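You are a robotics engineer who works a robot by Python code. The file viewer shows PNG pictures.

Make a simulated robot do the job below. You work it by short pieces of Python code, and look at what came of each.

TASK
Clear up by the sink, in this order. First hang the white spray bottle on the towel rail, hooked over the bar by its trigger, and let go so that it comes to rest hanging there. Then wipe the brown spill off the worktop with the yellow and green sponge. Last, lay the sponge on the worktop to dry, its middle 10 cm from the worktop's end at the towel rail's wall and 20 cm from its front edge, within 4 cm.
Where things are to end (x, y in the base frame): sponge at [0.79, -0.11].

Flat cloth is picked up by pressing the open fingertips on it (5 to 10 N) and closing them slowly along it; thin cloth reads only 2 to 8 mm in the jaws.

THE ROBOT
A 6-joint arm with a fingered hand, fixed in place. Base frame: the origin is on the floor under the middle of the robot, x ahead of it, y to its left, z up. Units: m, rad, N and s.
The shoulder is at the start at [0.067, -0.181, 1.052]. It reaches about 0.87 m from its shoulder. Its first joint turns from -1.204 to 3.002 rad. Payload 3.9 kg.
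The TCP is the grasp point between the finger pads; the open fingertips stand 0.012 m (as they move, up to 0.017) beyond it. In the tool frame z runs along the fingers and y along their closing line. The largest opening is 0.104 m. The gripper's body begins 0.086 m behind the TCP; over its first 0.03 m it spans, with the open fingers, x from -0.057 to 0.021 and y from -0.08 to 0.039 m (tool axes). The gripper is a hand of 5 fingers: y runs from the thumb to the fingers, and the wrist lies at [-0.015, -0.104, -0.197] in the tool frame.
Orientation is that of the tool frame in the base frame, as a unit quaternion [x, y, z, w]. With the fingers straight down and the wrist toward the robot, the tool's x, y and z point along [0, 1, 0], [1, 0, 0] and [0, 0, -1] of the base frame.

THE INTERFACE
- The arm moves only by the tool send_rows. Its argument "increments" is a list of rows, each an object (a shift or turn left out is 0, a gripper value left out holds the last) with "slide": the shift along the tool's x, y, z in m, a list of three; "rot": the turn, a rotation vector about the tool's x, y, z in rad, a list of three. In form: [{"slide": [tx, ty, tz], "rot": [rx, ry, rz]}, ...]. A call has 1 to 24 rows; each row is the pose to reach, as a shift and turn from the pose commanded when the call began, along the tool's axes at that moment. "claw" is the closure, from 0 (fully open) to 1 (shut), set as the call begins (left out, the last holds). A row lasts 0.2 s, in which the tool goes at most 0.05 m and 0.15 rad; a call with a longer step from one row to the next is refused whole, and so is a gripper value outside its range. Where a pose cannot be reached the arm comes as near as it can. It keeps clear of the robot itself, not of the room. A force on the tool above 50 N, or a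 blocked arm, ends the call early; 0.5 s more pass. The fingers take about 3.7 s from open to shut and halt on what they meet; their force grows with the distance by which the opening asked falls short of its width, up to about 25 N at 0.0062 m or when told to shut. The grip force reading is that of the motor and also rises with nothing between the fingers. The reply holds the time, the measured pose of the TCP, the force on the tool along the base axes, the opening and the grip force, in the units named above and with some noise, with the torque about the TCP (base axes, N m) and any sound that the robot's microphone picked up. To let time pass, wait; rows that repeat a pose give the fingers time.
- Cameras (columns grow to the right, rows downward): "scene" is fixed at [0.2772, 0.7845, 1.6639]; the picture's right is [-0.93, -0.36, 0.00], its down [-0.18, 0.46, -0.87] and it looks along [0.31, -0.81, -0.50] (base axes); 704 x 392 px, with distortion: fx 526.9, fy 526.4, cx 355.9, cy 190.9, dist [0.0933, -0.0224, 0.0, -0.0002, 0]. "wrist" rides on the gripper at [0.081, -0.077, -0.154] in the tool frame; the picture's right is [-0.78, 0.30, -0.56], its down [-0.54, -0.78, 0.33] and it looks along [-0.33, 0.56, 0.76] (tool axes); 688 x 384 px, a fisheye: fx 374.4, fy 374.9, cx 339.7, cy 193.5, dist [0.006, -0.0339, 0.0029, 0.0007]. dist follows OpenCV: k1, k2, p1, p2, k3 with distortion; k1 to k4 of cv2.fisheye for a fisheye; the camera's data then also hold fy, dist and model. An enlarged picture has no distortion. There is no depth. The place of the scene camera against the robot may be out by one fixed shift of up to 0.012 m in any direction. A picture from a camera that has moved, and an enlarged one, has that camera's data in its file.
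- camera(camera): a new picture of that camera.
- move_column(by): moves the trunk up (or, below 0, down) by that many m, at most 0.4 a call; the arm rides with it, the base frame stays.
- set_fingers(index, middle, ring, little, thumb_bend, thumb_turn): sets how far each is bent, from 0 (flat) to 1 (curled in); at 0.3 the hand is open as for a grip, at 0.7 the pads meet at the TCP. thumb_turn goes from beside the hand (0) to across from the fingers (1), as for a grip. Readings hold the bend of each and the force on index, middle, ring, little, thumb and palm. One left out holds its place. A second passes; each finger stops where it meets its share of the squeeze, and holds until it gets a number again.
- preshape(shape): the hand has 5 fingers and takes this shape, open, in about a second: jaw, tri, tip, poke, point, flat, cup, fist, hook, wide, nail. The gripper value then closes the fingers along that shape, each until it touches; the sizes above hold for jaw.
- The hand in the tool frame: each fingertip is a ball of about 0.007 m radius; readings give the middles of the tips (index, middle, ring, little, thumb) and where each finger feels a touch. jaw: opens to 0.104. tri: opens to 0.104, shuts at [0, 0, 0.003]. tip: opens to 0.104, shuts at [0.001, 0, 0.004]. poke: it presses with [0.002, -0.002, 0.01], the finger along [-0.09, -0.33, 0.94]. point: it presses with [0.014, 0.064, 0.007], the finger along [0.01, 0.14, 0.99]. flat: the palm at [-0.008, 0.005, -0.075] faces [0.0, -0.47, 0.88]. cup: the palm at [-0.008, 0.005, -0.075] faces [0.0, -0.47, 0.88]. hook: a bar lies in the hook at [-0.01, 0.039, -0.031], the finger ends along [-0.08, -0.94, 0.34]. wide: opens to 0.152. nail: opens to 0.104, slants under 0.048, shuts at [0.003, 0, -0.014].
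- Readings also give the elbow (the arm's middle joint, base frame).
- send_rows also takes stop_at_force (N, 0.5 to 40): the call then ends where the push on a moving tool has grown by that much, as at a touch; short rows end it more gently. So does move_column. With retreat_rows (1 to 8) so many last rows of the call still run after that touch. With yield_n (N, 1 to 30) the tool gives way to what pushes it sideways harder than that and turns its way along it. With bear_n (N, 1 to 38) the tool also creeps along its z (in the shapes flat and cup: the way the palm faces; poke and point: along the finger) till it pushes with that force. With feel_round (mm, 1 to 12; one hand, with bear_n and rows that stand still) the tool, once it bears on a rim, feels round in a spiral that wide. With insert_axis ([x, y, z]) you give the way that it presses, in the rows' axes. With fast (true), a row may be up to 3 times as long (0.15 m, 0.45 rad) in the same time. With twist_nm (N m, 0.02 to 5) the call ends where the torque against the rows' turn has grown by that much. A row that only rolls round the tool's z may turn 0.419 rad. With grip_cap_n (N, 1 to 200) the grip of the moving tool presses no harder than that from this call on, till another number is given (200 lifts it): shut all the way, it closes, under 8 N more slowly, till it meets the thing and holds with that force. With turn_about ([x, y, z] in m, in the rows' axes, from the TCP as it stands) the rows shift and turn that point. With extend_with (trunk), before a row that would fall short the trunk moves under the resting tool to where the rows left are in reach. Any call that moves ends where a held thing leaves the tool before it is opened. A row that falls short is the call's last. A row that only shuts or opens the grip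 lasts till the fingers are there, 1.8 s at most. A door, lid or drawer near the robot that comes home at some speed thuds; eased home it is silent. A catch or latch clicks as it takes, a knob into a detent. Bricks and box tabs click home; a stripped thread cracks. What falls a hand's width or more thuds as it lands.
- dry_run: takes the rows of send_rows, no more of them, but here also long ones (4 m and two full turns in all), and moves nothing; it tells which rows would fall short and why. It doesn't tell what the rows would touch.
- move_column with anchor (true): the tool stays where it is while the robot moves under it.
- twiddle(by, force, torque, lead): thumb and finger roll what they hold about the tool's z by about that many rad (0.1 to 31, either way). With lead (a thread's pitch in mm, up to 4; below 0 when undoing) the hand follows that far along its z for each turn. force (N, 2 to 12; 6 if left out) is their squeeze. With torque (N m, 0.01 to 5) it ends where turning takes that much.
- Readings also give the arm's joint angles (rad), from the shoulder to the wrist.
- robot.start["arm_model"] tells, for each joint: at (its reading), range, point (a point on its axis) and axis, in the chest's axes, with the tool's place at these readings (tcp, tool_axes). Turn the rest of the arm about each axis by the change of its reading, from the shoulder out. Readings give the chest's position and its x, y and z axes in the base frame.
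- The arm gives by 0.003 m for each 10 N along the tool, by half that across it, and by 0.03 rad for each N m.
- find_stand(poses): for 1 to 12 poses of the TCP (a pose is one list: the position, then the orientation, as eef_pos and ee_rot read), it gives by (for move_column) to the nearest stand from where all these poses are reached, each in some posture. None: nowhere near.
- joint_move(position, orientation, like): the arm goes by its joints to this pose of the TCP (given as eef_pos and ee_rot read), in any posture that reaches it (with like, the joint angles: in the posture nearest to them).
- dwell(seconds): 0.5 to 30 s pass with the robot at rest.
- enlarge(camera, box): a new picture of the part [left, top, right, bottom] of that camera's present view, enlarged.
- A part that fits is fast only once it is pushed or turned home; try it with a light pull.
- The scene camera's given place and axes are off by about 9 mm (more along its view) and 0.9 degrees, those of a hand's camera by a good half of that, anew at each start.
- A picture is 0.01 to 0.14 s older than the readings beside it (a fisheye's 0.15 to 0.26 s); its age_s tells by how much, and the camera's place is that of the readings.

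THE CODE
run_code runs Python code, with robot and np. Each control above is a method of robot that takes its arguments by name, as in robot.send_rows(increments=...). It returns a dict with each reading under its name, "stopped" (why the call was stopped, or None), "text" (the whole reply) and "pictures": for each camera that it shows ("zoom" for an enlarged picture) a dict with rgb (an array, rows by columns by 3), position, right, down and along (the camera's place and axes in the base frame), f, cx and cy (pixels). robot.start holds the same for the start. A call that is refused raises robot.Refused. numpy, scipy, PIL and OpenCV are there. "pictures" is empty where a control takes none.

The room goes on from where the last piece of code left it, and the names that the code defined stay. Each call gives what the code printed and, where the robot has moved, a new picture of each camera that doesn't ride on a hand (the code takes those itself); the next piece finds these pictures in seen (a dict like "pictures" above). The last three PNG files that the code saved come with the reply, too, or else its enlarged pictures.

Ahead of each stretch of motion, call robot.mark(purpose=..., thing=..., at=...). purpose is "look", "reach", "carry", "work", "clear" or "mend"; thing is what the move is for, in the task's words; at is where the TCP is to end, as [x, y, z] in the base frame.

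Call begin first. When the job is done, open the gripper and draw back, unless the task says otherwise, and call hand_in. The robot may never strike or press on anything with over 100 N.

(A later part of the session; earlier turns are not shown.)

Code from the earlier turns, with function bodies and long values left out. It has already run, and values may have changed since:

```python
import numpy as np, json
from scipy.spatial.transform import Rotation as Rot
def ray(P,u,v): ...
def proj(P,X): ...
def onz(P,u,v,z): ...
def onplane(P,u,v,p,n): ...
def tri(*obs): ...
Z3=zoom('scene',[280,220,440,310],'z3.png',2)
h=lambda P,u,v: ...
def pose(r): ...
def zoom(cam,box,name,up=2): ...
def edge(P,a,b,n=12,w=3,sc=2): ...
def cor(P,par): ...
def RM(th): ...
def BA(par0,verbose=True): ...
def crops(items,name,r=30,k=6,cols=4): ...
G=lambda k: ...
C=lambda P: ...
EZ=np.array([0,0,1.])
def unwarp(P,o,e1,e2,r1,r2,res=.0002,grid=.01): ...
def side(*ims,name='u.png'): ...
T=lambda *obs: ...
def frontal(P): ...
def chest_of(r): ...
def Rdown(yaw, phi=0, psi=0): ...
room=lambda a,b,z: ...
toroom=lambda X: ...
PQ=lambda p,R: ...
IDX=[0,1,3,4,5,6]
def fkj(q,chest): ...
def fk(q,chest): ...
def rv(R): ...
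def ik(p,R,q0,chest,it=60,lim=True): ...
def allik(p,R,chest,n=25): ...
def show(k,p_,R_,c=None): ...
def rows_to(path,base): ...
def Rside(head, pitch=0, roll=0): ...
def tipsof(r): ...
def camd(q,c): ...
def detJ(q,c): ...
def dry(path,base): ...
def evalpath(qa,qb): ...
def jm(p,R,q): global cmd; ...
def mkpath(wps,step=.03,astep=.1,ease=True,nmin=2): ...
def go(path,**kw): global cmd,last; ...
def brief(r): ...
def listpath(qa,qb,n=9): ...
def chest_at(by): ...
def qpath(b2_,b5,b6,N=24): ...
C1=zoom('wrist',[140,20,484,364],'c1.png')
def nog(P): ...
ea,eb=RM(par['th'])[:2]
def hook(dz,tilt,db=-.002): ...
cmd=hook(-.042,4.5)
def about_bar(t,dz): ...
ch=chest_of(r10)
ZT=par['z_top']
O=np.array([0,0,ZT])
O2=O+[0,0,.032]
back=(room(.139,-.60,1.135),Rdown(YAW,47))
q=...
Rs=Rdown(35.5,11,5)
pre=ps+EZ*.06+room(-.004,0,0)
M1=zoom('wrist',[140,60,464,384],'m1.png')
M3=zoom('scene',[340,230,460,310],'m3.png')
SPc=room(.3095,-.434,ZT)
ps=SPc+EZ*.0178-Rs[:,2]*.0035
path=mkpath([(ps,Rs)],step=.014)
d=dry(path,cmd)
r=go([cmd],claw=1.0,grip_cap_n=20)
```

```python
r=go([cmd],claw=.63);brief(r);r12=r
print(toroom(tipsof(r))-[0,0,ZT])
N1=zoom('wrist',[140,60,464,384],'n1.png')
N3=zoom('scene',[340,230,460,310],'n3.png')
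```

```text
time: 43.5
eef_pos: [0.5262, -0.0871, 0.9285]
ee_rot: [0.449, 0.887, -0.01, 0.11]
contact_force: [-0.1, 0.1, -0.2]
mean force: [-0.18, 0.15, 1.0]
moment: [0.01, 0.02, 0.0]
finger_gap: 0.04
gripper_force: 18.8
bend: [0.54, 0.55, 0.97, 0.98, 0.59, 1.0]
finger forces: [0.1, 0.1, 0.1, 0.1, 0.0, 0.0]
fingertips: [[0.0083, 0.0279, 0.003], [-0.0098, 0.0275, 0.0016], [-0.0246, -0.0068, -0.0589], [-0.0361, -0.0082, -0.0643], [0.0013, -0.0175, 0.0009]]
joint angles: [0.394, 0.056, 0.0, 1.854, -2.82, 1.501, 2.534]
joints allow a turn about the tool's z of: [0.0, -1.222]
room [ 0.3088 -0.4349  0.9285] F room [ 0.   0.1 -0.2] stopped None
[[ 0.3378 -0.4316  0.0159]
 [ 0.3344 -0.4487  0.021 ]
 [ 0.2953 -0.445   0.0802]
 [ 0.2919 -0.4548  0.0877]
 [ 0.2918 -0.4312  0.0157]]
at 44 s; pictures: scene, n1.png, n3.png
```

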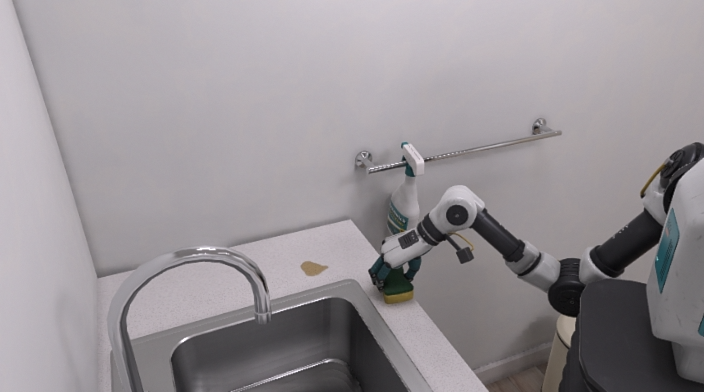

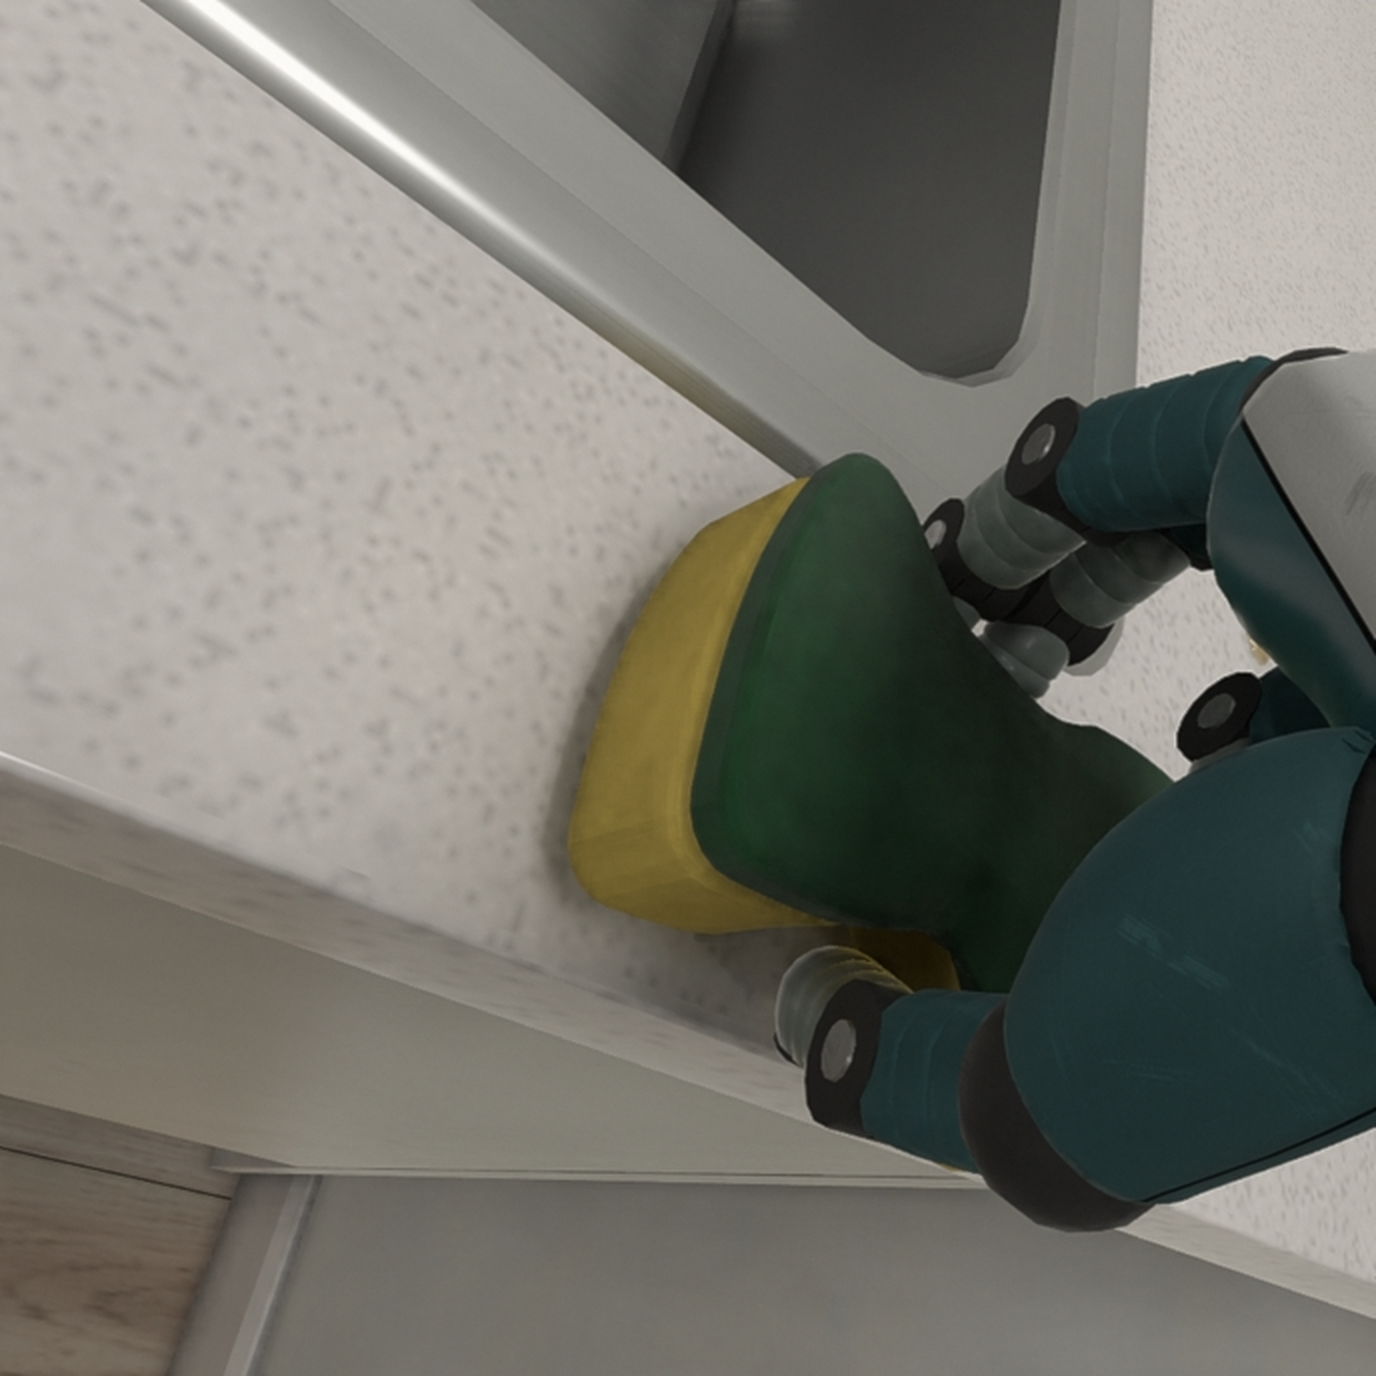

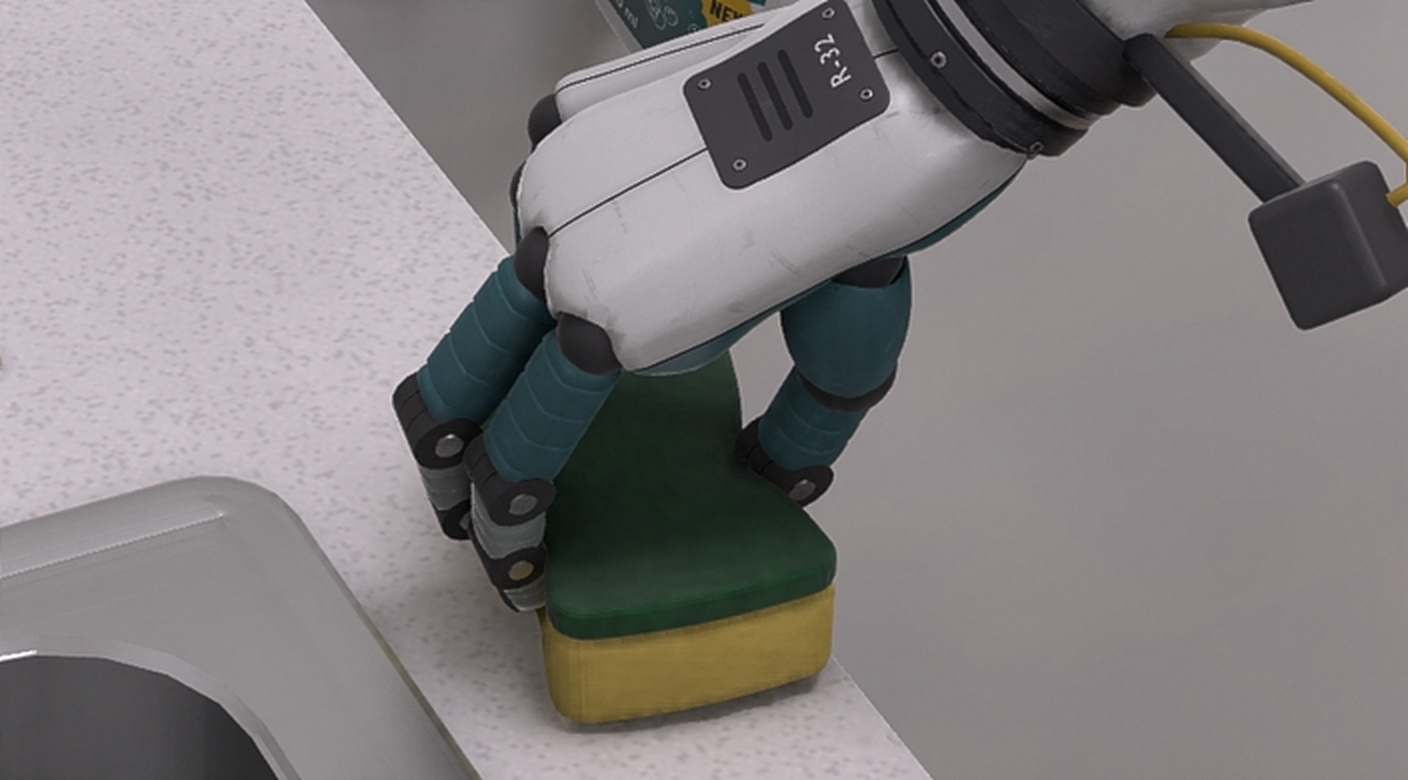

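```python
ch=chest_of(r12);qn=np.array(r12['joint angles']);print(ch[0],r12['trunk travel left (down, up)'])
obs_head=np.array([room(a,b,z) for a in(.124,.152) for b,z in((-.622,1.07),(-.622,1.105),(-.66,1.115),(-.70,1.125))])
obs_body=np.array([room(.14+.034*np.cos(t),bc+.05*np.sin(t),z) for t in np.linspace(0,np.pi,7) for bc,z in((-.69,.95),(-.71,.85))])
obs_rail=np.array([room(a,-.685,1.075) for a in np.linspace(0,.25,12)])
def clear(q,c):
    p,R,pts,axs=fkj(q,c);hc=pts[4]+.206*axs[4]
    S=[(hc,.058),(pts[5],.058),(pts[3],.065),(pts[4],.05)]+[(pts[4]+t*axs[4],.033) for t in(.04,.08,.12,.16)]+[(p+R@[0,-.05,-.07],.03)]
    f=lambda O_:round(float(min(np.linalg.norm(O_-x,axis=1).min()-rr for x,rr in S)),3)
    top=min(np.hypot(max(.277-toroom(x)[0],0),max(x[2]-.91,0))-rr for x,rr in S[:-1])
    return dict(head=f(obs_head),body=f(obs_body),rail=f(obs_rail),wall=round(float(min(toroom(x)[1]+.758-rr for x,rr in S)),3),top=round(float(top),3))
for by in (.02,):
  c=chest_at(by)
  for yaw in (45,38,32,26):
    print(by,yaw)
    for k,p_ in (('w0up',room(.36,-.583,.96)),('w0',room(.36,-.583,.925)),('wm',room(.43,-.583,.925)),('w1',room(.50,-.583,.925)),('pl',room(.473,-.638,.927)),('up',room(.46,-.62,1.0))):
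        q,e=ik(p_,Rdown(yaw,11,5),[1.4,.2,0,1,-2.6,1.5,2.5],c,lim=False);print('   ',k,q[IDX].round(2),round(e,4),clear(q,c))
```

```text
[-0.0198 -0.0016  1.2454] [-0.349, 0.108]
0.02 45
    w0up [ 1.22  0.24  1.35 -2.53  1.72  2.42] 0.0 {'head': 0.004, 'body': 0.092, 'rail': 0.033, 'wall': 0.088, 'top': 0.126}
    w0 [ 1.14  0.24  1.37 -2.52  1.66  2.4 ] 0.0 {'head': -0.0, 'body': 0.081, 'rail': 0.018, 'wall': 0.089, 'top': 0.124}
    wm [ 1.26  0.11  1.12 -2.66  1.54  2.36] 0.0 {'head': 0.068, 'body': 0.109, 'rail': 0.023, 'wall': 0.09, 'top': 0.078}
    w1 [ 1.44  0.    0.73 -2.74  1.33  2.32] 0.0 {'head': 0.117, 'body': 0.14, 'rail': 0.065, 'wall': 0.092, 'top': 0.068}
    pl [ 1.55  0.1   0.49 -2.66  1.25  2.18] 0.0 {'head': 0.071, 'body': 0.114, 'rail': 0.013, 'wall': 0.042, 'top': 0.101}
    up [ 1.6   0.1   0.66 -2.68  1.44  2.28] 0.0 {'head': 0.069, 'body': 0.134, 'rail': 0.054, 'wall': 0.056, 'top': 0.13}
0.02 38
    w0up [ 1.2   0.22  1.41 -2.61  1.72  2.53] 0.0 {'head': 0.01, 'body': 0.099, 'rail': 0.047, 'wall': 0.103, 'top': 0.123}
    w0 [ 1.12  0.23  1.43 -2.61  1.66  2.52] 0.0 {'head': 0.005, 'body': 0.091, 'rail': 0.033, 'wall': 0.103, 'top': 0.121}
    wm [ 1.24  0.09  1.19 -2.75  1.54  2.48] 0.0 {'head': 0.071, 'body': 0.118, 'rail': 0.038, 'wall': 0.105, 'top': 0.074}
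    w1 [ 1.41 -0.02  0.82 -2.84  1.34  2.46] 0.0 {'head': 0.126, 'body': 0.147, 'rail': 0.076, 'wall': 0.105, 'top': 0.062}
    pl [ 1.5   0.08  0.62 -2.75  1.26  2.34] 0.0 {'head': 0.079, 'body': 0.116, 'rail': 0.022, 'wall': 0.055, 'top': 0.091}
    up [ 1.56  0.08  0.76 -2.77  1.45  2.42] 0.0 {'head': 0.078, 'body': 0.137, 'rail': 0.064, 'wall': 0.07, 'top': 0.123}
0.02 32
    w0up [ 1.19  0.2   1.46 -2.7   1.73  2.62] 0.0 {'head': 0.019, 'body': 0.105, 'rail': 0.06, 'wall': 0.116, 'top': 0.119}
    w0 [ 1.11  0.21  1.48 -2.7   1.67  2.61] 0.0 {'head': 0.012, 'body': 0.1, 'rail': 0.046, 'wall': 0.116, 'top': 0.117}
    wm [ 1.22  0.07  1.24 -2.84  1.55  2.57] 0.0 {'head': 0.076, 'body': 0.126, 'rail': 0.051, 'wall': 0.117, 'top': 0.07}
    w1 [ 1.39 -0.04  0.87 -2.93  1.35  2.57] 0.0 {'head': 0.135, 'body': 0.155, 'rail': 0.087, 'wall': 0.117, 'top': 0.058}
    pl [ 1.47  0.07  0.7  -2.83  1.28  2.47] 0.0 {'head': 0.086, 'body': 0.12, 'rail': 0.031, 'wall': 0.066, 'top': 0.085}
    up [ 1.54  0.06  0.83 -2.85  1.46  2.53] 0.0 {'head': 0.086, 'body': 0.141, 'rail': 0.074, 'wall': 0.082, 'top': 0.118}
0.02 26
    w0up [ 1.18  0.18  1.5  -2.79  1.75  2.7 ] 0.0 {'head': 0.03, 'body': 0.112, 'rail': 0.073, 'wall': 0.128, 'top': 0.114}
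    w0 [ 1.1   0.18  1.52 -2.79  1.69  2.69] 0.0 {'head': 0.022, 'body': 0.109, 'rail': 0.06, 'wall': 0.129, 'top': 0.112}
    wm [ 1.21  0.04  1.28 -2.93  1.56  2.67] 0.0 {'head': 0.083, 'body': 0.135, 'rail': 0.065, 'wall': 0.129, 'top': 0.066}
    w1 [ 1.38 -0.06  0.92 -3.02  1.36  2.68] 0.0 {'head': 0.144, 'body': 0.163, 'rail': 0.099, 'wall': 0.129, 'top': 0.054}
    pl [ 1.45  0.05  0.76 -2.92  1.29  2.6 ] 0.0 {'head': 0.095, 'body': 0.126, 'rail': 0.043, 'wall': 0.077, 'top': 0.08}
    up [ 1.52  0.04  0.88 -2.94  1.47  2.64] 0.0 {'head': 0.095, 'body': 0.147, 'rail': 0.085, 'wall': 0.093, 'top': 0.114}
at 44 s; pictures: none, as the robot has not moved
```

```python
Rw=Rdown(36,11,5);zs=cmd[0][2]
w0=room(.408,-.577,zs+.025)
path=mkpath([(room(.313,-.437,zs+.022),Rs),(room(.375,-.50,zs+.036),Rw),(w0,Rw)],step=.02)
print(dry(path,cmd));q=qn
for p_,R_ in path:
    q,e=ik(p_,R_,q,ch);print(toroom(p_).round(3),q[IDX].round(2),round(e,3),clear(q,ch))
for by in (.14,.1,.06,.03):
    c=chest_at(by);q,e=ik(w0,Rw,q,c);print(by,q[IDX].round(2),round(e,3),clear(q,c))
for p_,yaw in ((room(.408,-.577,.923),36),(room(.45,-.58,.923),38),(room(.49,-.583,.923),40),(room(.478,-.634,.928),35)):
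    q,e=ik(p_,Rdown(yaw,11,5),q,c);print(toroom(p_),q[IDX].round(2),round(e,3),clear(q,c))
```

```text
every row is in reach
[ 0.311 -0.435  0.943] [ 0.42  0.07  1.86 -2.8   1.53  2.56] 0.0 {'head': 0.121, 'body': 0.201, 'rail': 0.187, 'wall': 0.257, 'top': 0.177}
[ 0.315 -0.439  0.957] [ 0.46  0.07  1.85 -2.8   1.56  2.57] 0.0 {'head': 0.119, 'body': 0.208, 'rail': 0.186, 'wall': 0.252, 'top': 0.189}
[ 0.326 -0.449  0.968] [ 0.52  0.06  1.8  -2.8   1.57  2.56] 0.0 {'head': 0.112, 'body': 0.209, 'rail': 0.179, 'wall': 0.242, 'top': 0.184}
[ 0.344 -0.466  0.971] [ 0.58  0.05  1.69 -2.81  1.53  2.54] 0.0 {'head': 0.1, 'body': 0.203, 'rail': 0.164, 'wall': 0.225, 'top': 0.175}
[ 0.365 -0.487  0.969] [ 0.65  0.05  1.56 -2.81  1.47  2.52] 0.0 {'head': 0.087, 'body': 0.193, 'rail': 0.143, 'wall': 0.204, 'top': 0.166}
[ 0.382 -0.511  0.966] [ 0.72  0.05  1.41 -2.8   1.4   2.49] 0.0 {'head': 0.076, 'body': 0.18, 'rail': 0.12, 'wall': 0.182, 'top': 0.161}
[ 0.393 -0.532  0.962] [ 0.78  0.07  1.28 -2.78  1.34  2.46] 0.0 {'head': 0.066, 'body': 0.17, 'rail': 0.1, 'wall': 0.161, 'top': 0.16}
[ 0.401 -0.552  0.96 ] [ 0.84  0.08  1.16 -2.76  1.28  2.42] 0.0 {'head': 0.059, 'body': 0.161, 'rail': 0.081, 'wall': 0.143, 'top': 0.162}
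[ 0.405 -0.567  0.958] [ 0.88  0.09  1.07 -2.75  1.24  2.4 ] 0.0 {'head': 0.055, 'body': 0.155, 'rail': 0.067, 'wall': 0.129, 'top': 0.159}
[ 0.408 -0.577  0.956] [ 0.91  0.1   1.   -2.74  1.21  2.38] 0.0 {'head': 0.052, 'body': 0.151, 'rail': 0.058, 'wall': 0.12, 'top': 0.157}
0.14 [ 0.98  0.1   1.11 -2.75  1.33  2.43] 0.0 {'head': 0.053, 'body': 0.152, 'rail': 0.057, 'wall': 0.118, 'top': 0.145}
0.1 [ 1.05  0.1   1.2  -2.75  1.45  2.47] 0.0 {'head': 0.054, 'body': 0.146, 'rail': 0.056, 'wall': 0.116, 'top': 0.125}
0.06 [ 1.15  0.11  1.26 -2.75  1.55  2.51] 0.0 {'head': 0.055, 'body': 0.13, 'rail': 0.055, 'wall': 0.115, 'top': 0.107}
0.03 [ 1.22  0.11  1.29 -2.75  1.63  2.53] 0.0 {'head': 0.056, 'body': 0.119, 'rail': 0.055, 'wall': 0.114, 'top': 0.094}
[ 0.408 -0.577  0.923] [ 1.15  0.11  1.31 -2.75  1.57  2.52] 0.0 {'head': 0.053, 'body': 0.117, 'rail': 0.044, 'wall': 0.114, 'top': 0.087}
[ 0.45  -0.58   0.923] [ 1.25  0.05  1.1  -2.79  1.47  2.46] 0.0 {'head': 0.091, 'body': 0.129, 'rail': 0.048, 'wall': 0.108, 'top': 0.069}
[ 0.49  -0.583  0.923] [ 1.37  0.    0.84 -2.8   1.35  2.41] 0.0 {'head': 0.118, 'body': 0.142, 'rail': 0.065, 'wall': 0.102, 'top': 0.066}
[ 0.478 -0.634  0.928] [ 1.48  0.06  0.63 -2.8   1.23  2.41] 0.0 {'head': 0.087, 'body': 0.126, 'rail': 0.033, 'wall': 0.064, 'top': 0.093}
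at 44 s; pictures: scene
```

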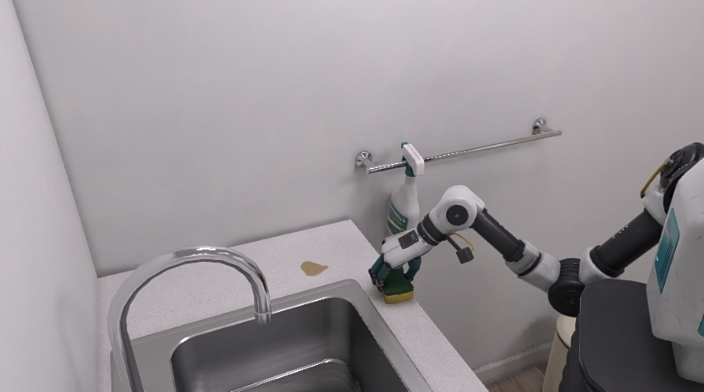

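```python
print(cmd[0]-pose(r12)[0],rv(cmd[1]@pose(r12)[1].T))
cmd=pose(r12);zs=cmd[0][2];Rs_=cmd[1]
Ry=lambda yaw:Rot.from_rotvec(EZ*np.radians(yaw-35.5)).as_matrix()@Rs_
w0=room(.405,-.577,zs+.025)
robot.mark(purpose='carry',thing='yellow and green sponge',at=[float(v) for v in room(.405,-.577,zs)])
path=mkpath([(room(.313,-.437,zs+.02),Rs_),(room(.375,-.50,zs+.034),Ry(36)),(w0,Ry(36))],step=.02)
assert dry(path,cmd).startswith('every')
r=go(path);brief(r)
assert not r['stopped']
r=robot.move_column(by=-.15,anchor=True);print(r['text']);r13=r
O1=zoom('wrist',[140,60,464,384],'o1.png')
O3=zoom('scene',[270,215,390,295],'o3.png')
```

```text
[-0.0008  0.0014  0.0029] [ 0.0135  0.0043 -0.0046]
time: 46.9
eef_pos: [0.6952, -0.1196, 0.9534]
ee_rot: [0.445, 0.888, -0.007, 0.111]
contact_force: [-0.4, -0.1, 0.0]
moment: [-0.05, 0.01, -0.05]
finger_gap: 0.0379
gripper_force: 0.9
bend: [0.51, 0.52, 0.96, 0.97, 0.58, 1.0]
finger forces: [0.0, 0.0, 0.0, 0.0, 0.1, 0.0]
fingertips: [[0.0086, 0.0307, 0.0044], [-0.009, 0.0293, 0.0047], [-0.0249, -0.0075, -0.0582], [-0.0361, -0.0082, -0.0643], [0.0004, -0.028, 0.0042]]
joint angles: [0.895, 0.094, 0.0, 1.037, -2.744, 1.218, 2.374]
joints allow a turn about the tool's z of: [0.175, -0.698]
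room [ 0.4048 -0.5777  0.9534] F room [-0.4  0.2  0. ] stopped None
time: 49.9
eef_pos: [0.6945, -0.1198, 0.9552]
ee_rot: [0.445, 0.888, -0.006, 0.111]
contact_force: [0.5, 0.5, -0.1]
moment: [0.01, -0.03, 0.03]
finger_gap: 0.0382
gripper_force: 0.2
shape: tri
bend: [0.51, 0.52, 0.96, 0.97, 0.58, 1.0]
finger forces: [0.0, 0.0, 0.1, 0.0, 0.0, 0.0]
fingertips: [[0.0086, 0.0307, 0.0044], [-0.009, 0.0293, 0.0047], [-0.0253, -0.0066, -0.0567], [-0.0365, -0.0082, -0.0627], [0.0004, -0.028, 0.0042]]
joint angles: [1.196, 0.113, 0.0, 1.318, -2.756, 1.63, 2.52]
elbow: [0.3517, -0.2205, 0.9417]
trunk travel left (down, up): [-0.199, 0.258]
chest position: [0.0186, -0.0028, 1.0923]
chest axes: [[0.9844, 0.0003, -0.1759], [0.0, 1.0, 0.002], [0.1759, -0.002, 0.9844]]
at 50 s; pictures: scene, o1.png, o3.png
```

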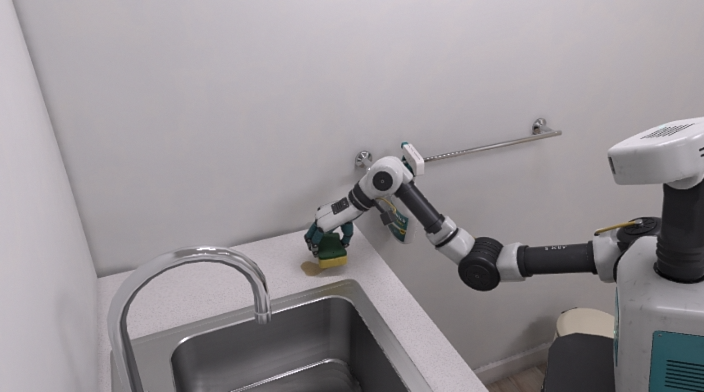

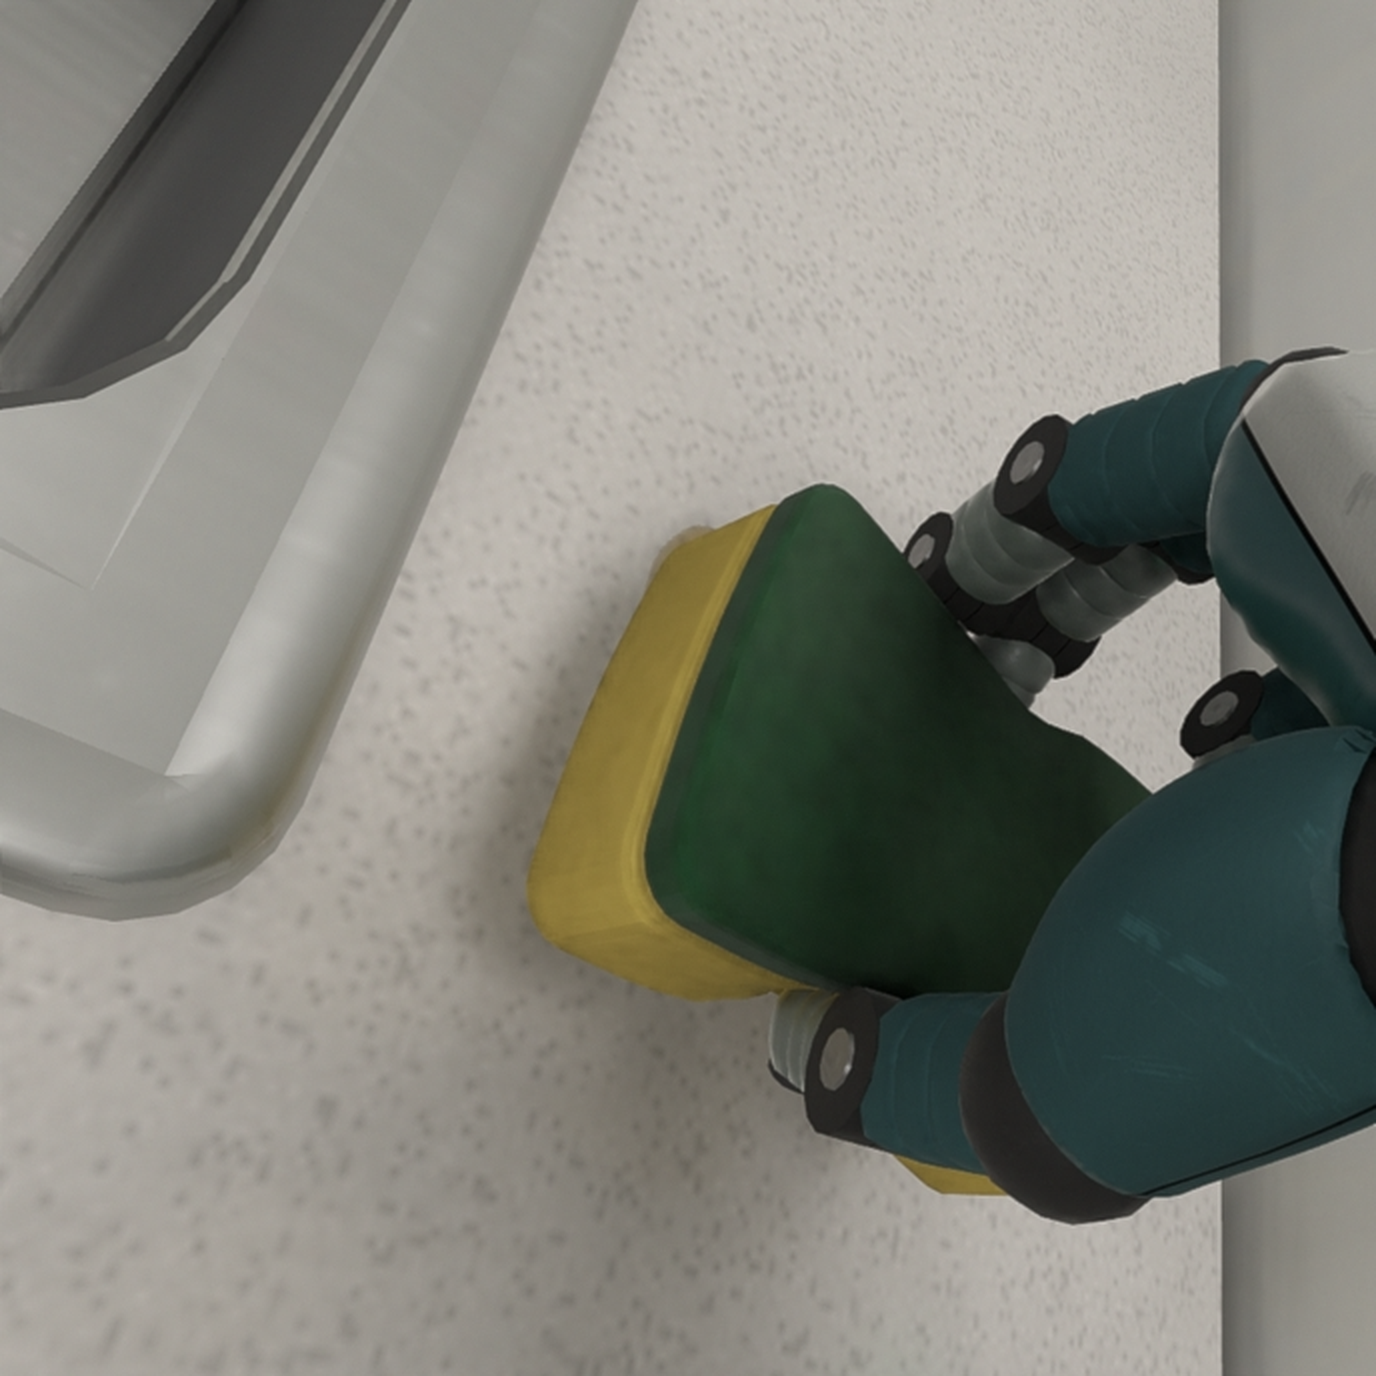

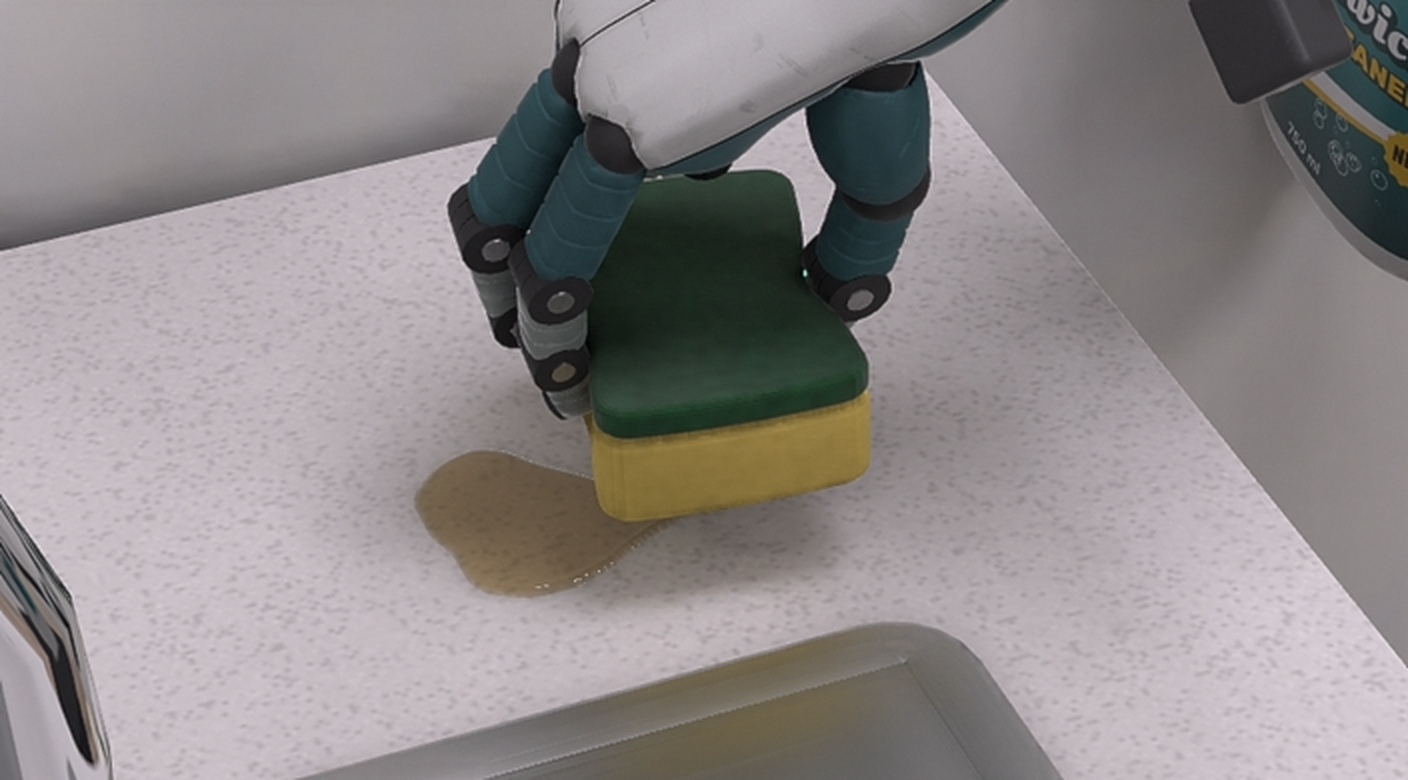

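```python
cmd=pose(r13);ch=chest_of(r13);qn=np.array(r13['joint angles'])
path=mkpath([(room(.405,-.579,zs-.0025),Ry(36))],step=.005)
r=go(path,claw=.72,stop_at_force=4);brief(r);r14=r
print(toroom(tipsof(r))-[0,0,ZT])
P1=zoom('wrist',[140,60,464,384],'p1.png')
P3=zoom('scene',[270,215,390,295],'p3.png')
```

```text
time: 51.9
eef_pos: [0.6964, -0.1192, 0.925]
ee_rot: [0.445, 0.889, -0.009, 0.107]
contact_force: [0.1, -0.3, 1.8]
moment: [0.02, -0.04, 0.0]
finger_gap: 0.0297
gripper_force: 7.0
bend: [0.56, 0.57, 1.0, 1.0, 0.61, 1.0]
finger forces: [0.0, 0.0, 0.1, 0.0, 0.1, 0.0]
fingertips: [[0.0096, 0.025, 0.0037], [-0.0081, 0.0239, 0.0035], [-0.0253, -0.0035, -0.0637], [-0.0369, -0.0062, -0.0696], [-0.0002, -0.0197, 0.0033]]
joint angles: [1.147, 0.112, 0.0, 1.307, -2.756, 1.585, 2.505]
joints allow a turn about the tool's z of: [0.175, -1.047]
room [ 0.4059 -0.5783  0.925 ] F room [-0.1 -0.3  1.8] stopped None
[[ 0.4322 -0.5732  0.0113]
 [ 0.4285 -0.5901  0.0149]
 [ 0.3955 -0.5891  0.0818]
 [ 0.3908 -0.5987  0.0896]
 [ 0.3866 -0.5764  0.0101]]
at 52 s; pictures: scene, p1.png, p3.png
```

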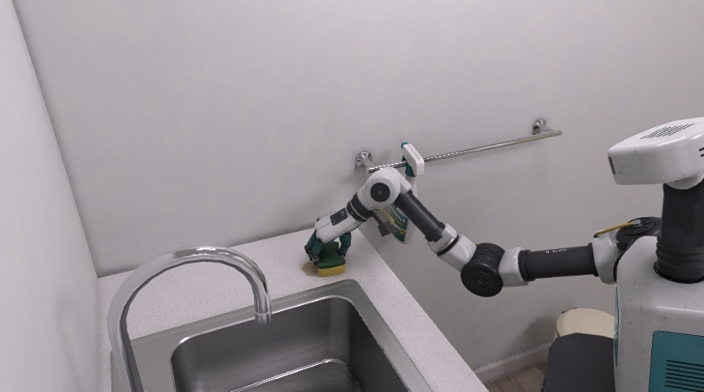

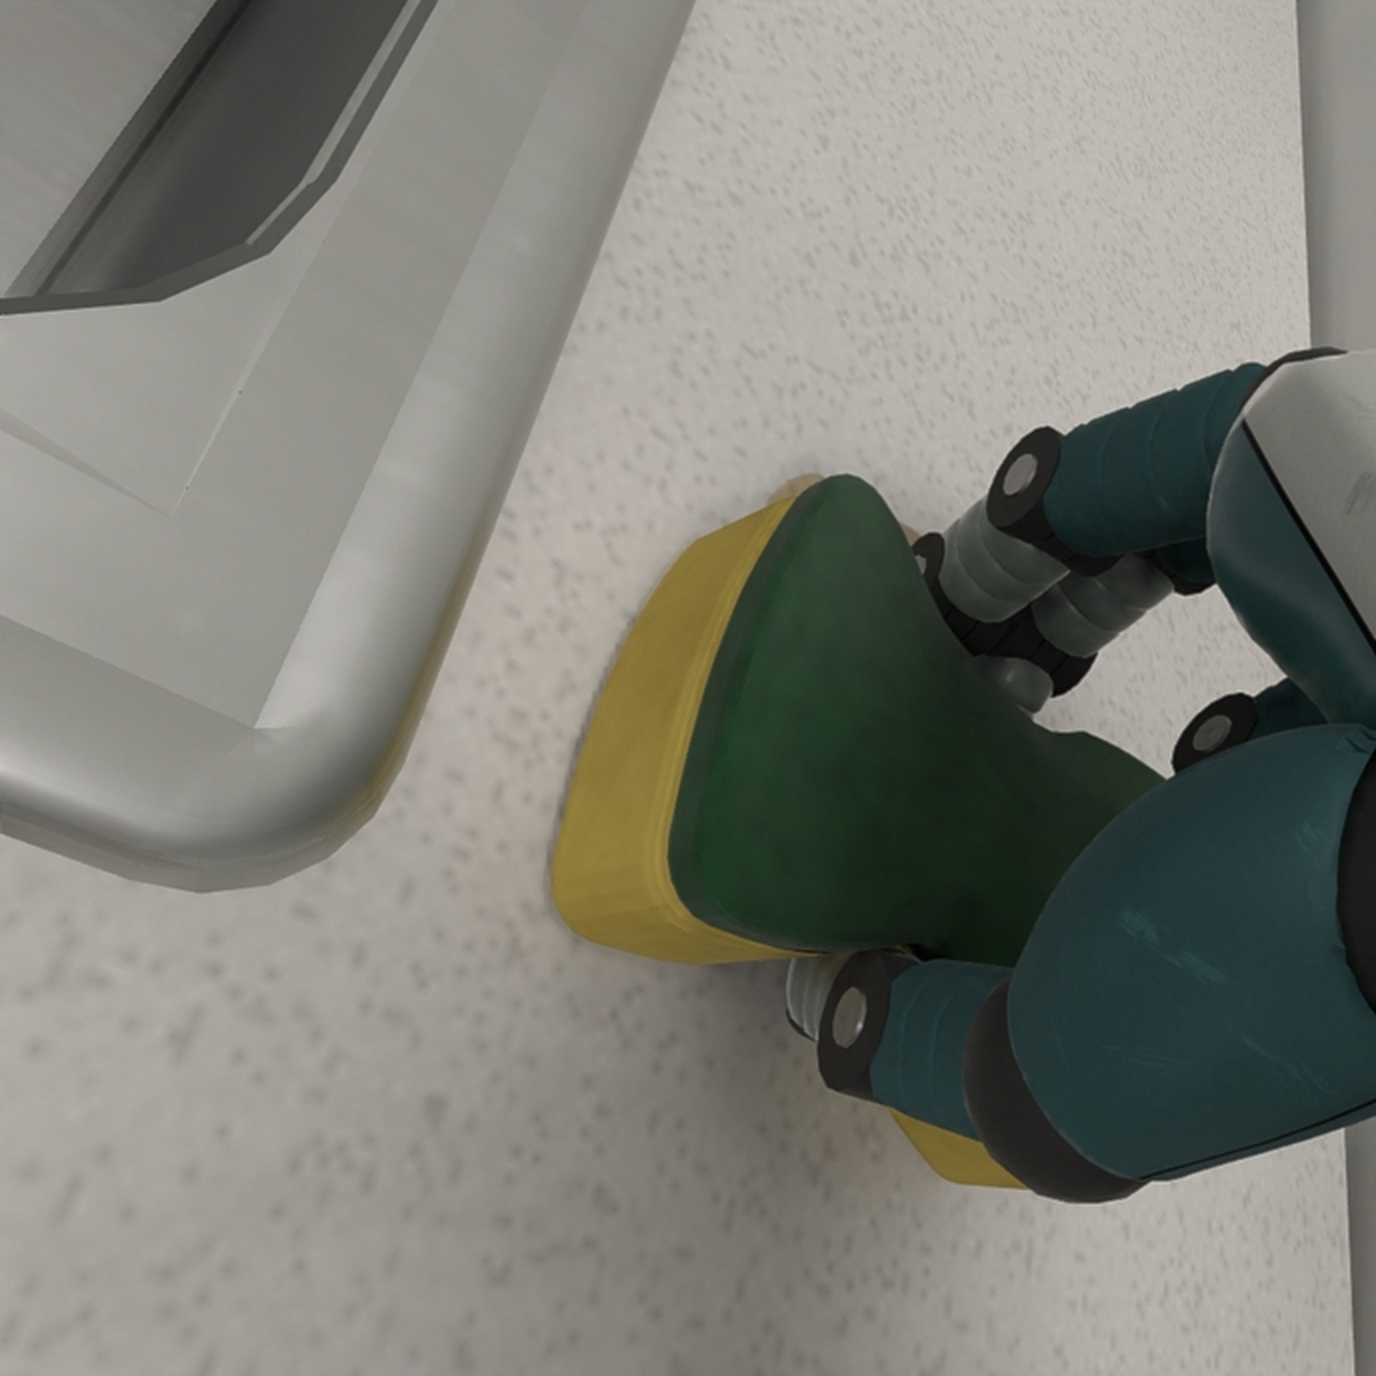

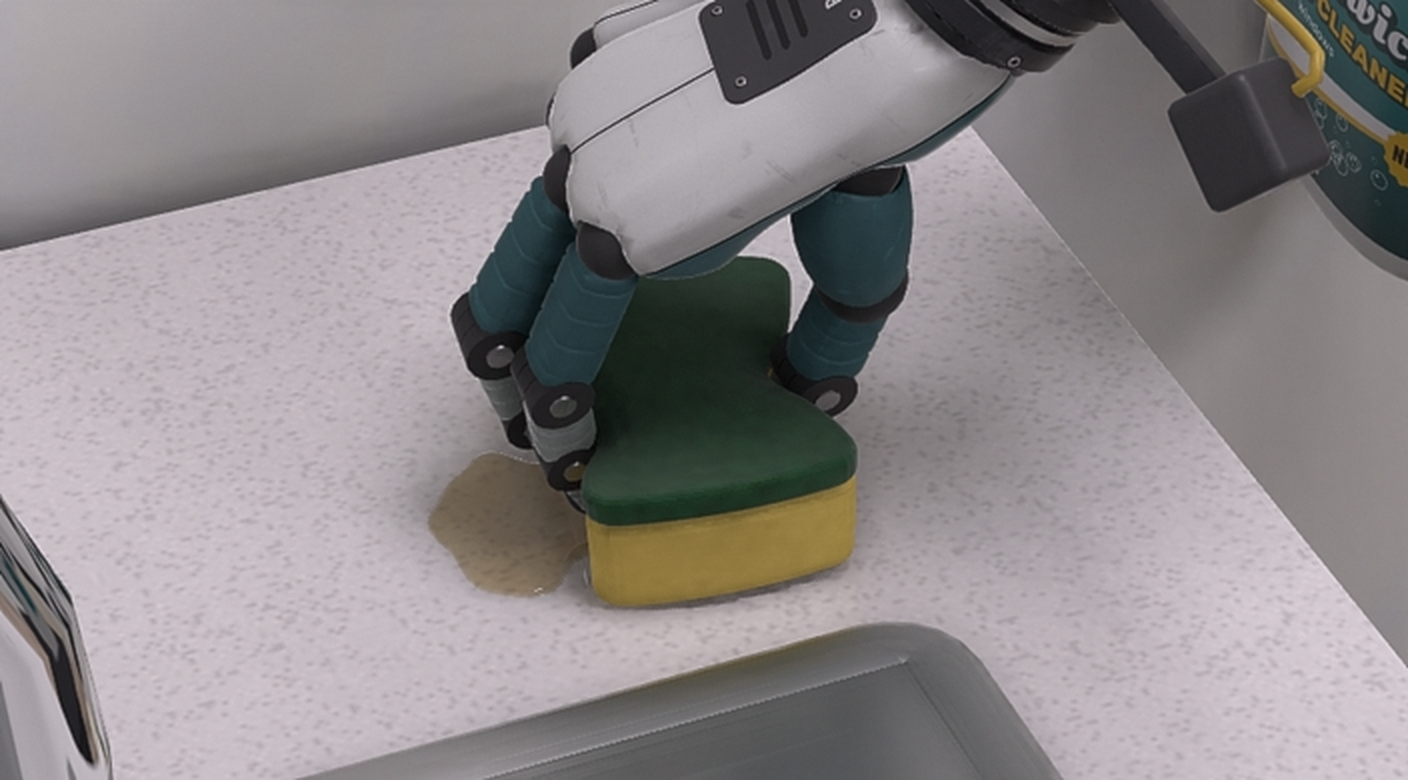

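```python
zw=zs-.0033
w1=room(.494,-.583,zw)
robot.mark(purpose='work',thing='brown spill',at=[float(v) for v in w1])
path=mkpath([(room(.412,-.5795,zw),Ry(36.3)),(room(.45,-.581,zw),Ry(38)),(w1,Ry(40))],step=.0052)
d=dry(path,cmd);print(len(path),d,[round(p[2],4) for p,_ in path]);assert d.startswith('every')
r=go(path,stop_at_force=10);brief(r);r15=r
Q1=zoom('wrist',[140,60,464,384],'q1.png')
Q3=zoom('scene',[255,220,375,300],'q3.png')
```

```text
18 every row is in reach [np.float64(0.9257), np.float64(0.9253), np.float64(0.925), np.float64(0.9247), np.float64(0.9246), np.float64(0.9246), np.float64(0.9248), np.float64(0.925), np.float64(0.9252), np.float64(0.9253), np.float64(0.9254), np.float64(0.9254), np.float64(0.9254), np.float64(0.9254), np.float64(0.9253), np.float64(0.9253), np.float64(0.9252), np.float64(0.9252)]
time: 56.5
eef_pos: [0.7616, -0.0595, 0.9231]
ee_rot: [0.414, 0.904, -0.008, 0.108]
contact_force: [-0.7, -1.0, 3.0]
moment: [0.0, 0.04, -0.01]
finger_gap: 0.0307
gripper_force: 7.2
bend: [0.57, 0.58, 1.0, 1.0, 0.6, 1.0]
finger forces: [0.0, 0.0, 0.1, 0.0, 2.6, 0.0]
fingertips: [[0.0076, 0.0239, 0.0046], [-0.0091, 0.0247, 0.0033], [-0.025, -0.0038, -0.0646], [-0.0373, -0.0048, -0.0697], [-0.0013, -0.0198, 0.0029]]
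touch: [-, -, -, -, [0.0019, -0.0239, 0.0124]]
joint angles: [1.372, -0.009, 0.0, 0.817, -2.826, 1.337, 2.405]
joints allow a turn about the tool's z of: [0.0, -0.349]
room [ 0.4942 -0.5825  0.9231] F room [-1.2 -0.2  3. ] stopped None
at 56 s; pictures: scene, q1.png, q3.png
```

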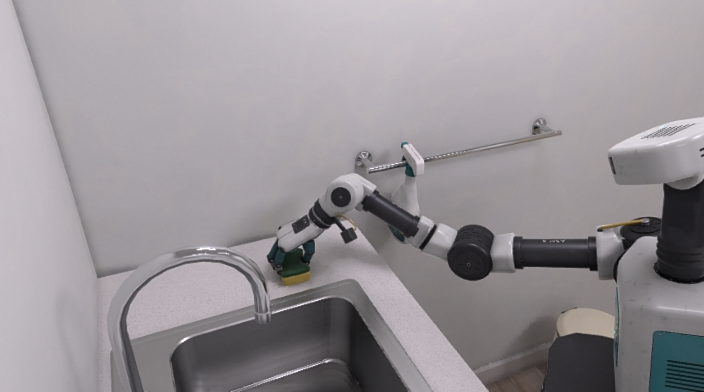

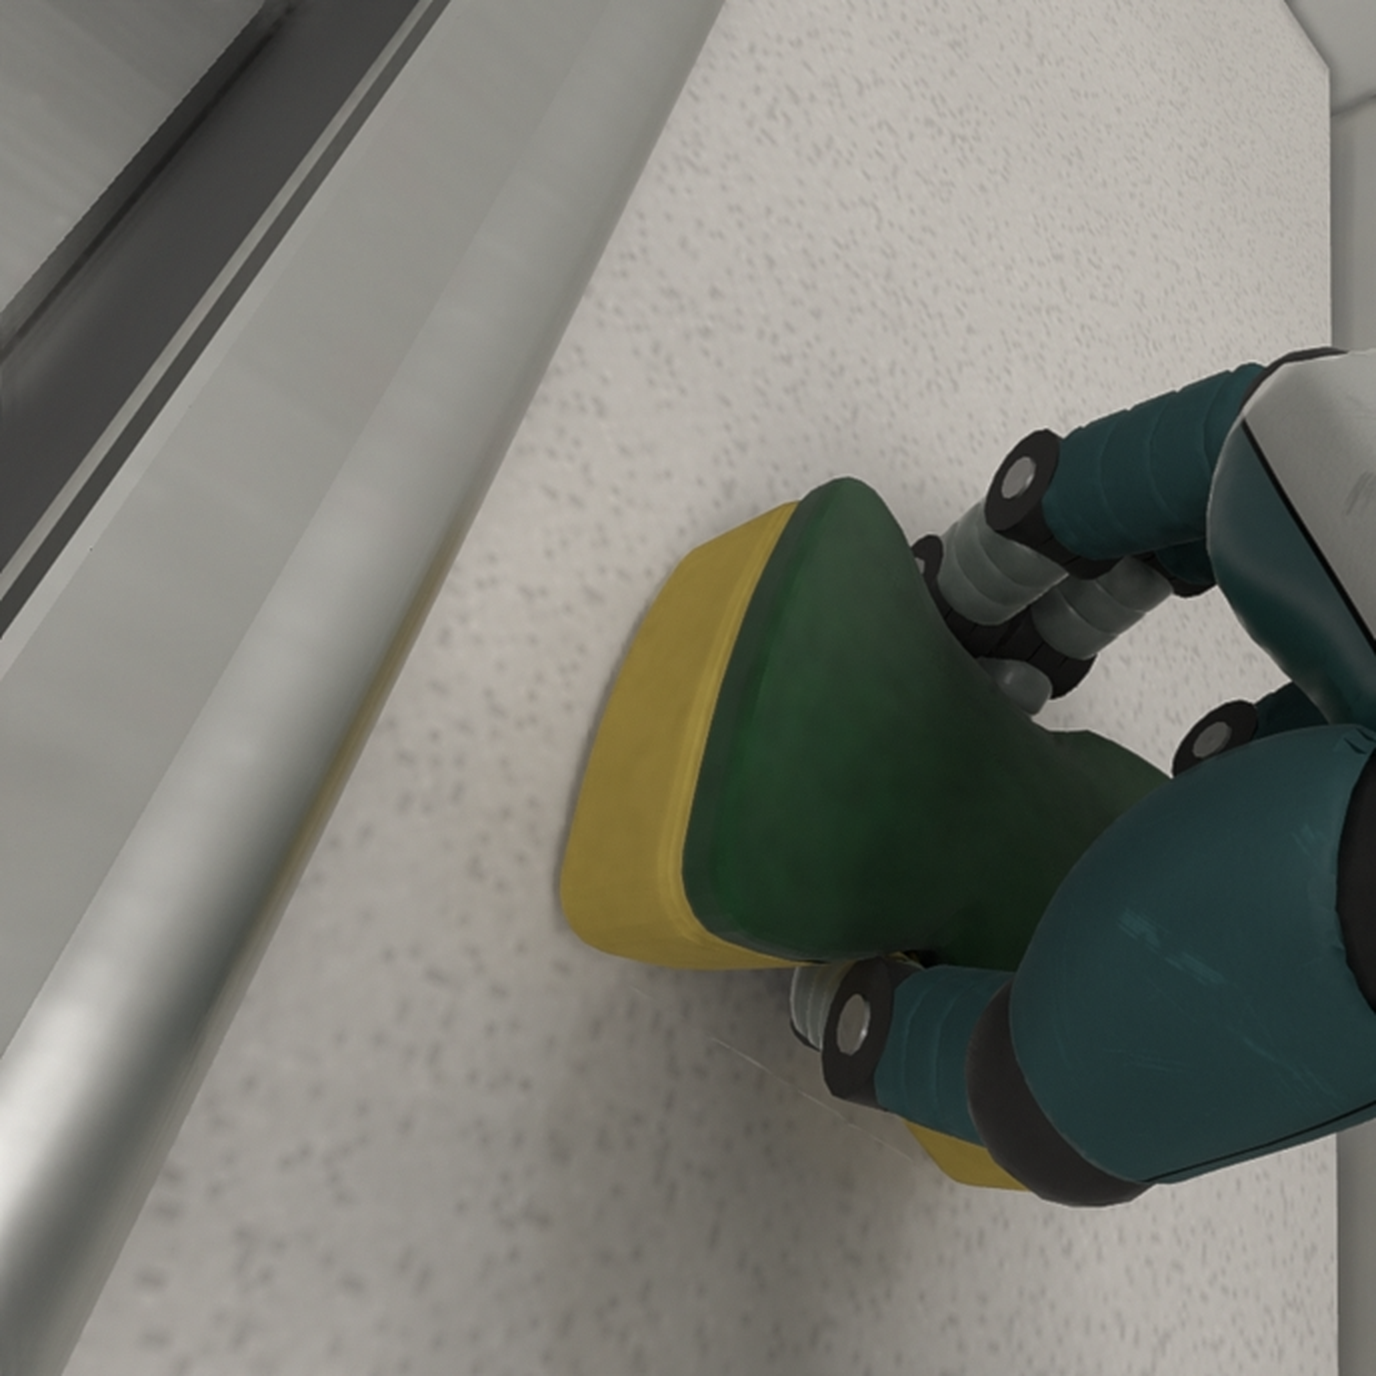

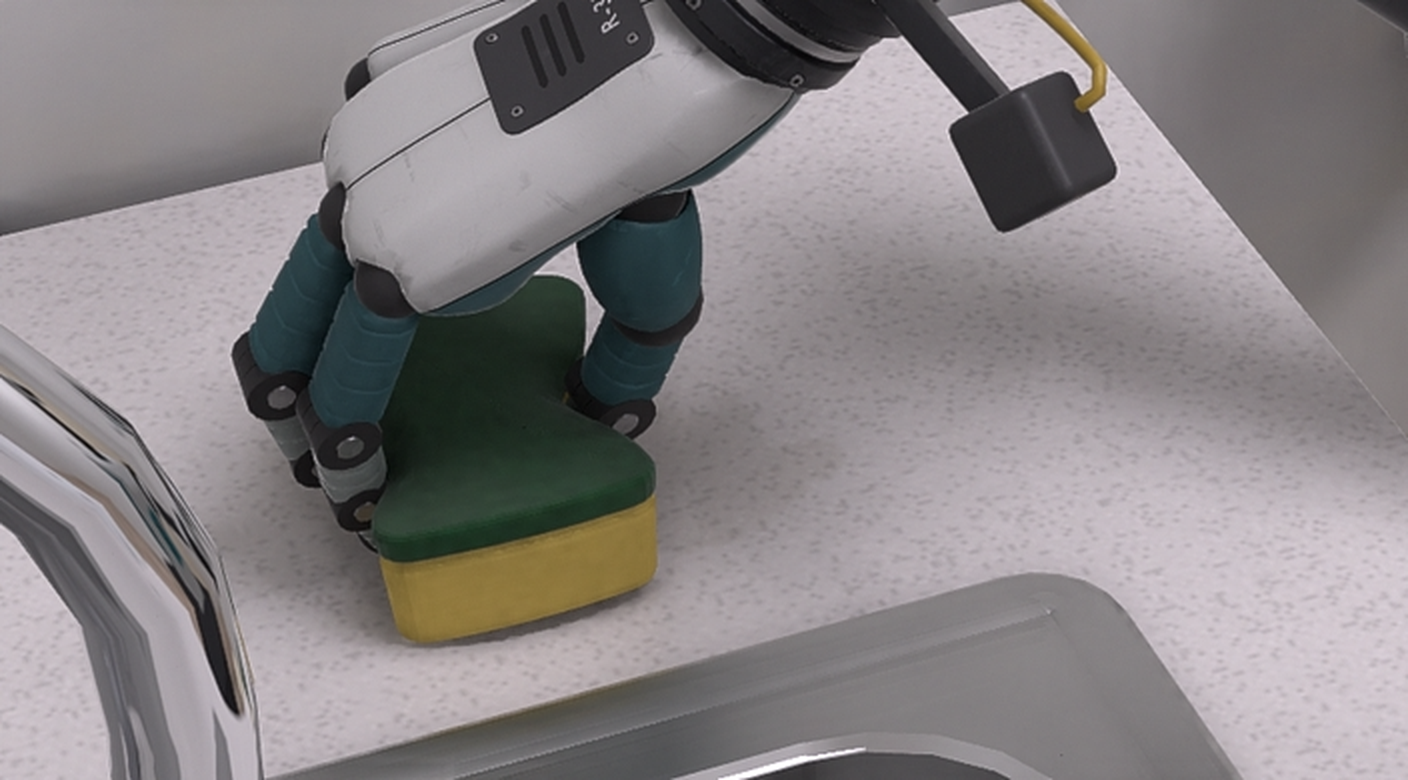

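```python
X=onz(C(Q1),400,545,ZT);print(toroom(X))
Wp=robot.camera(camera='wrist')['pictures']['wrist'];Wp['cam']='w';u,v=proj(C(Wp),X)[0];print(u,v)
Q4=zoom('wrist',[int(u-65),int(v-50),int(u+65),min(384,int(v+70))],'q4.png')
side(unwarp(Q1,O,ea,eb,(.36,.56),(-.68,-.49),res=.0003,grid=.05),unwarp(Q3,O,ea,eb,(.36,.56),(-.68,-.49),res=.0003,grid=.05),name='u1.png')
```

```text
[ 0.459  -0.5865  0.9102]
320.0309683975065 340.5654469719463
at 56 s; pictures: q4.png, u1.png
```

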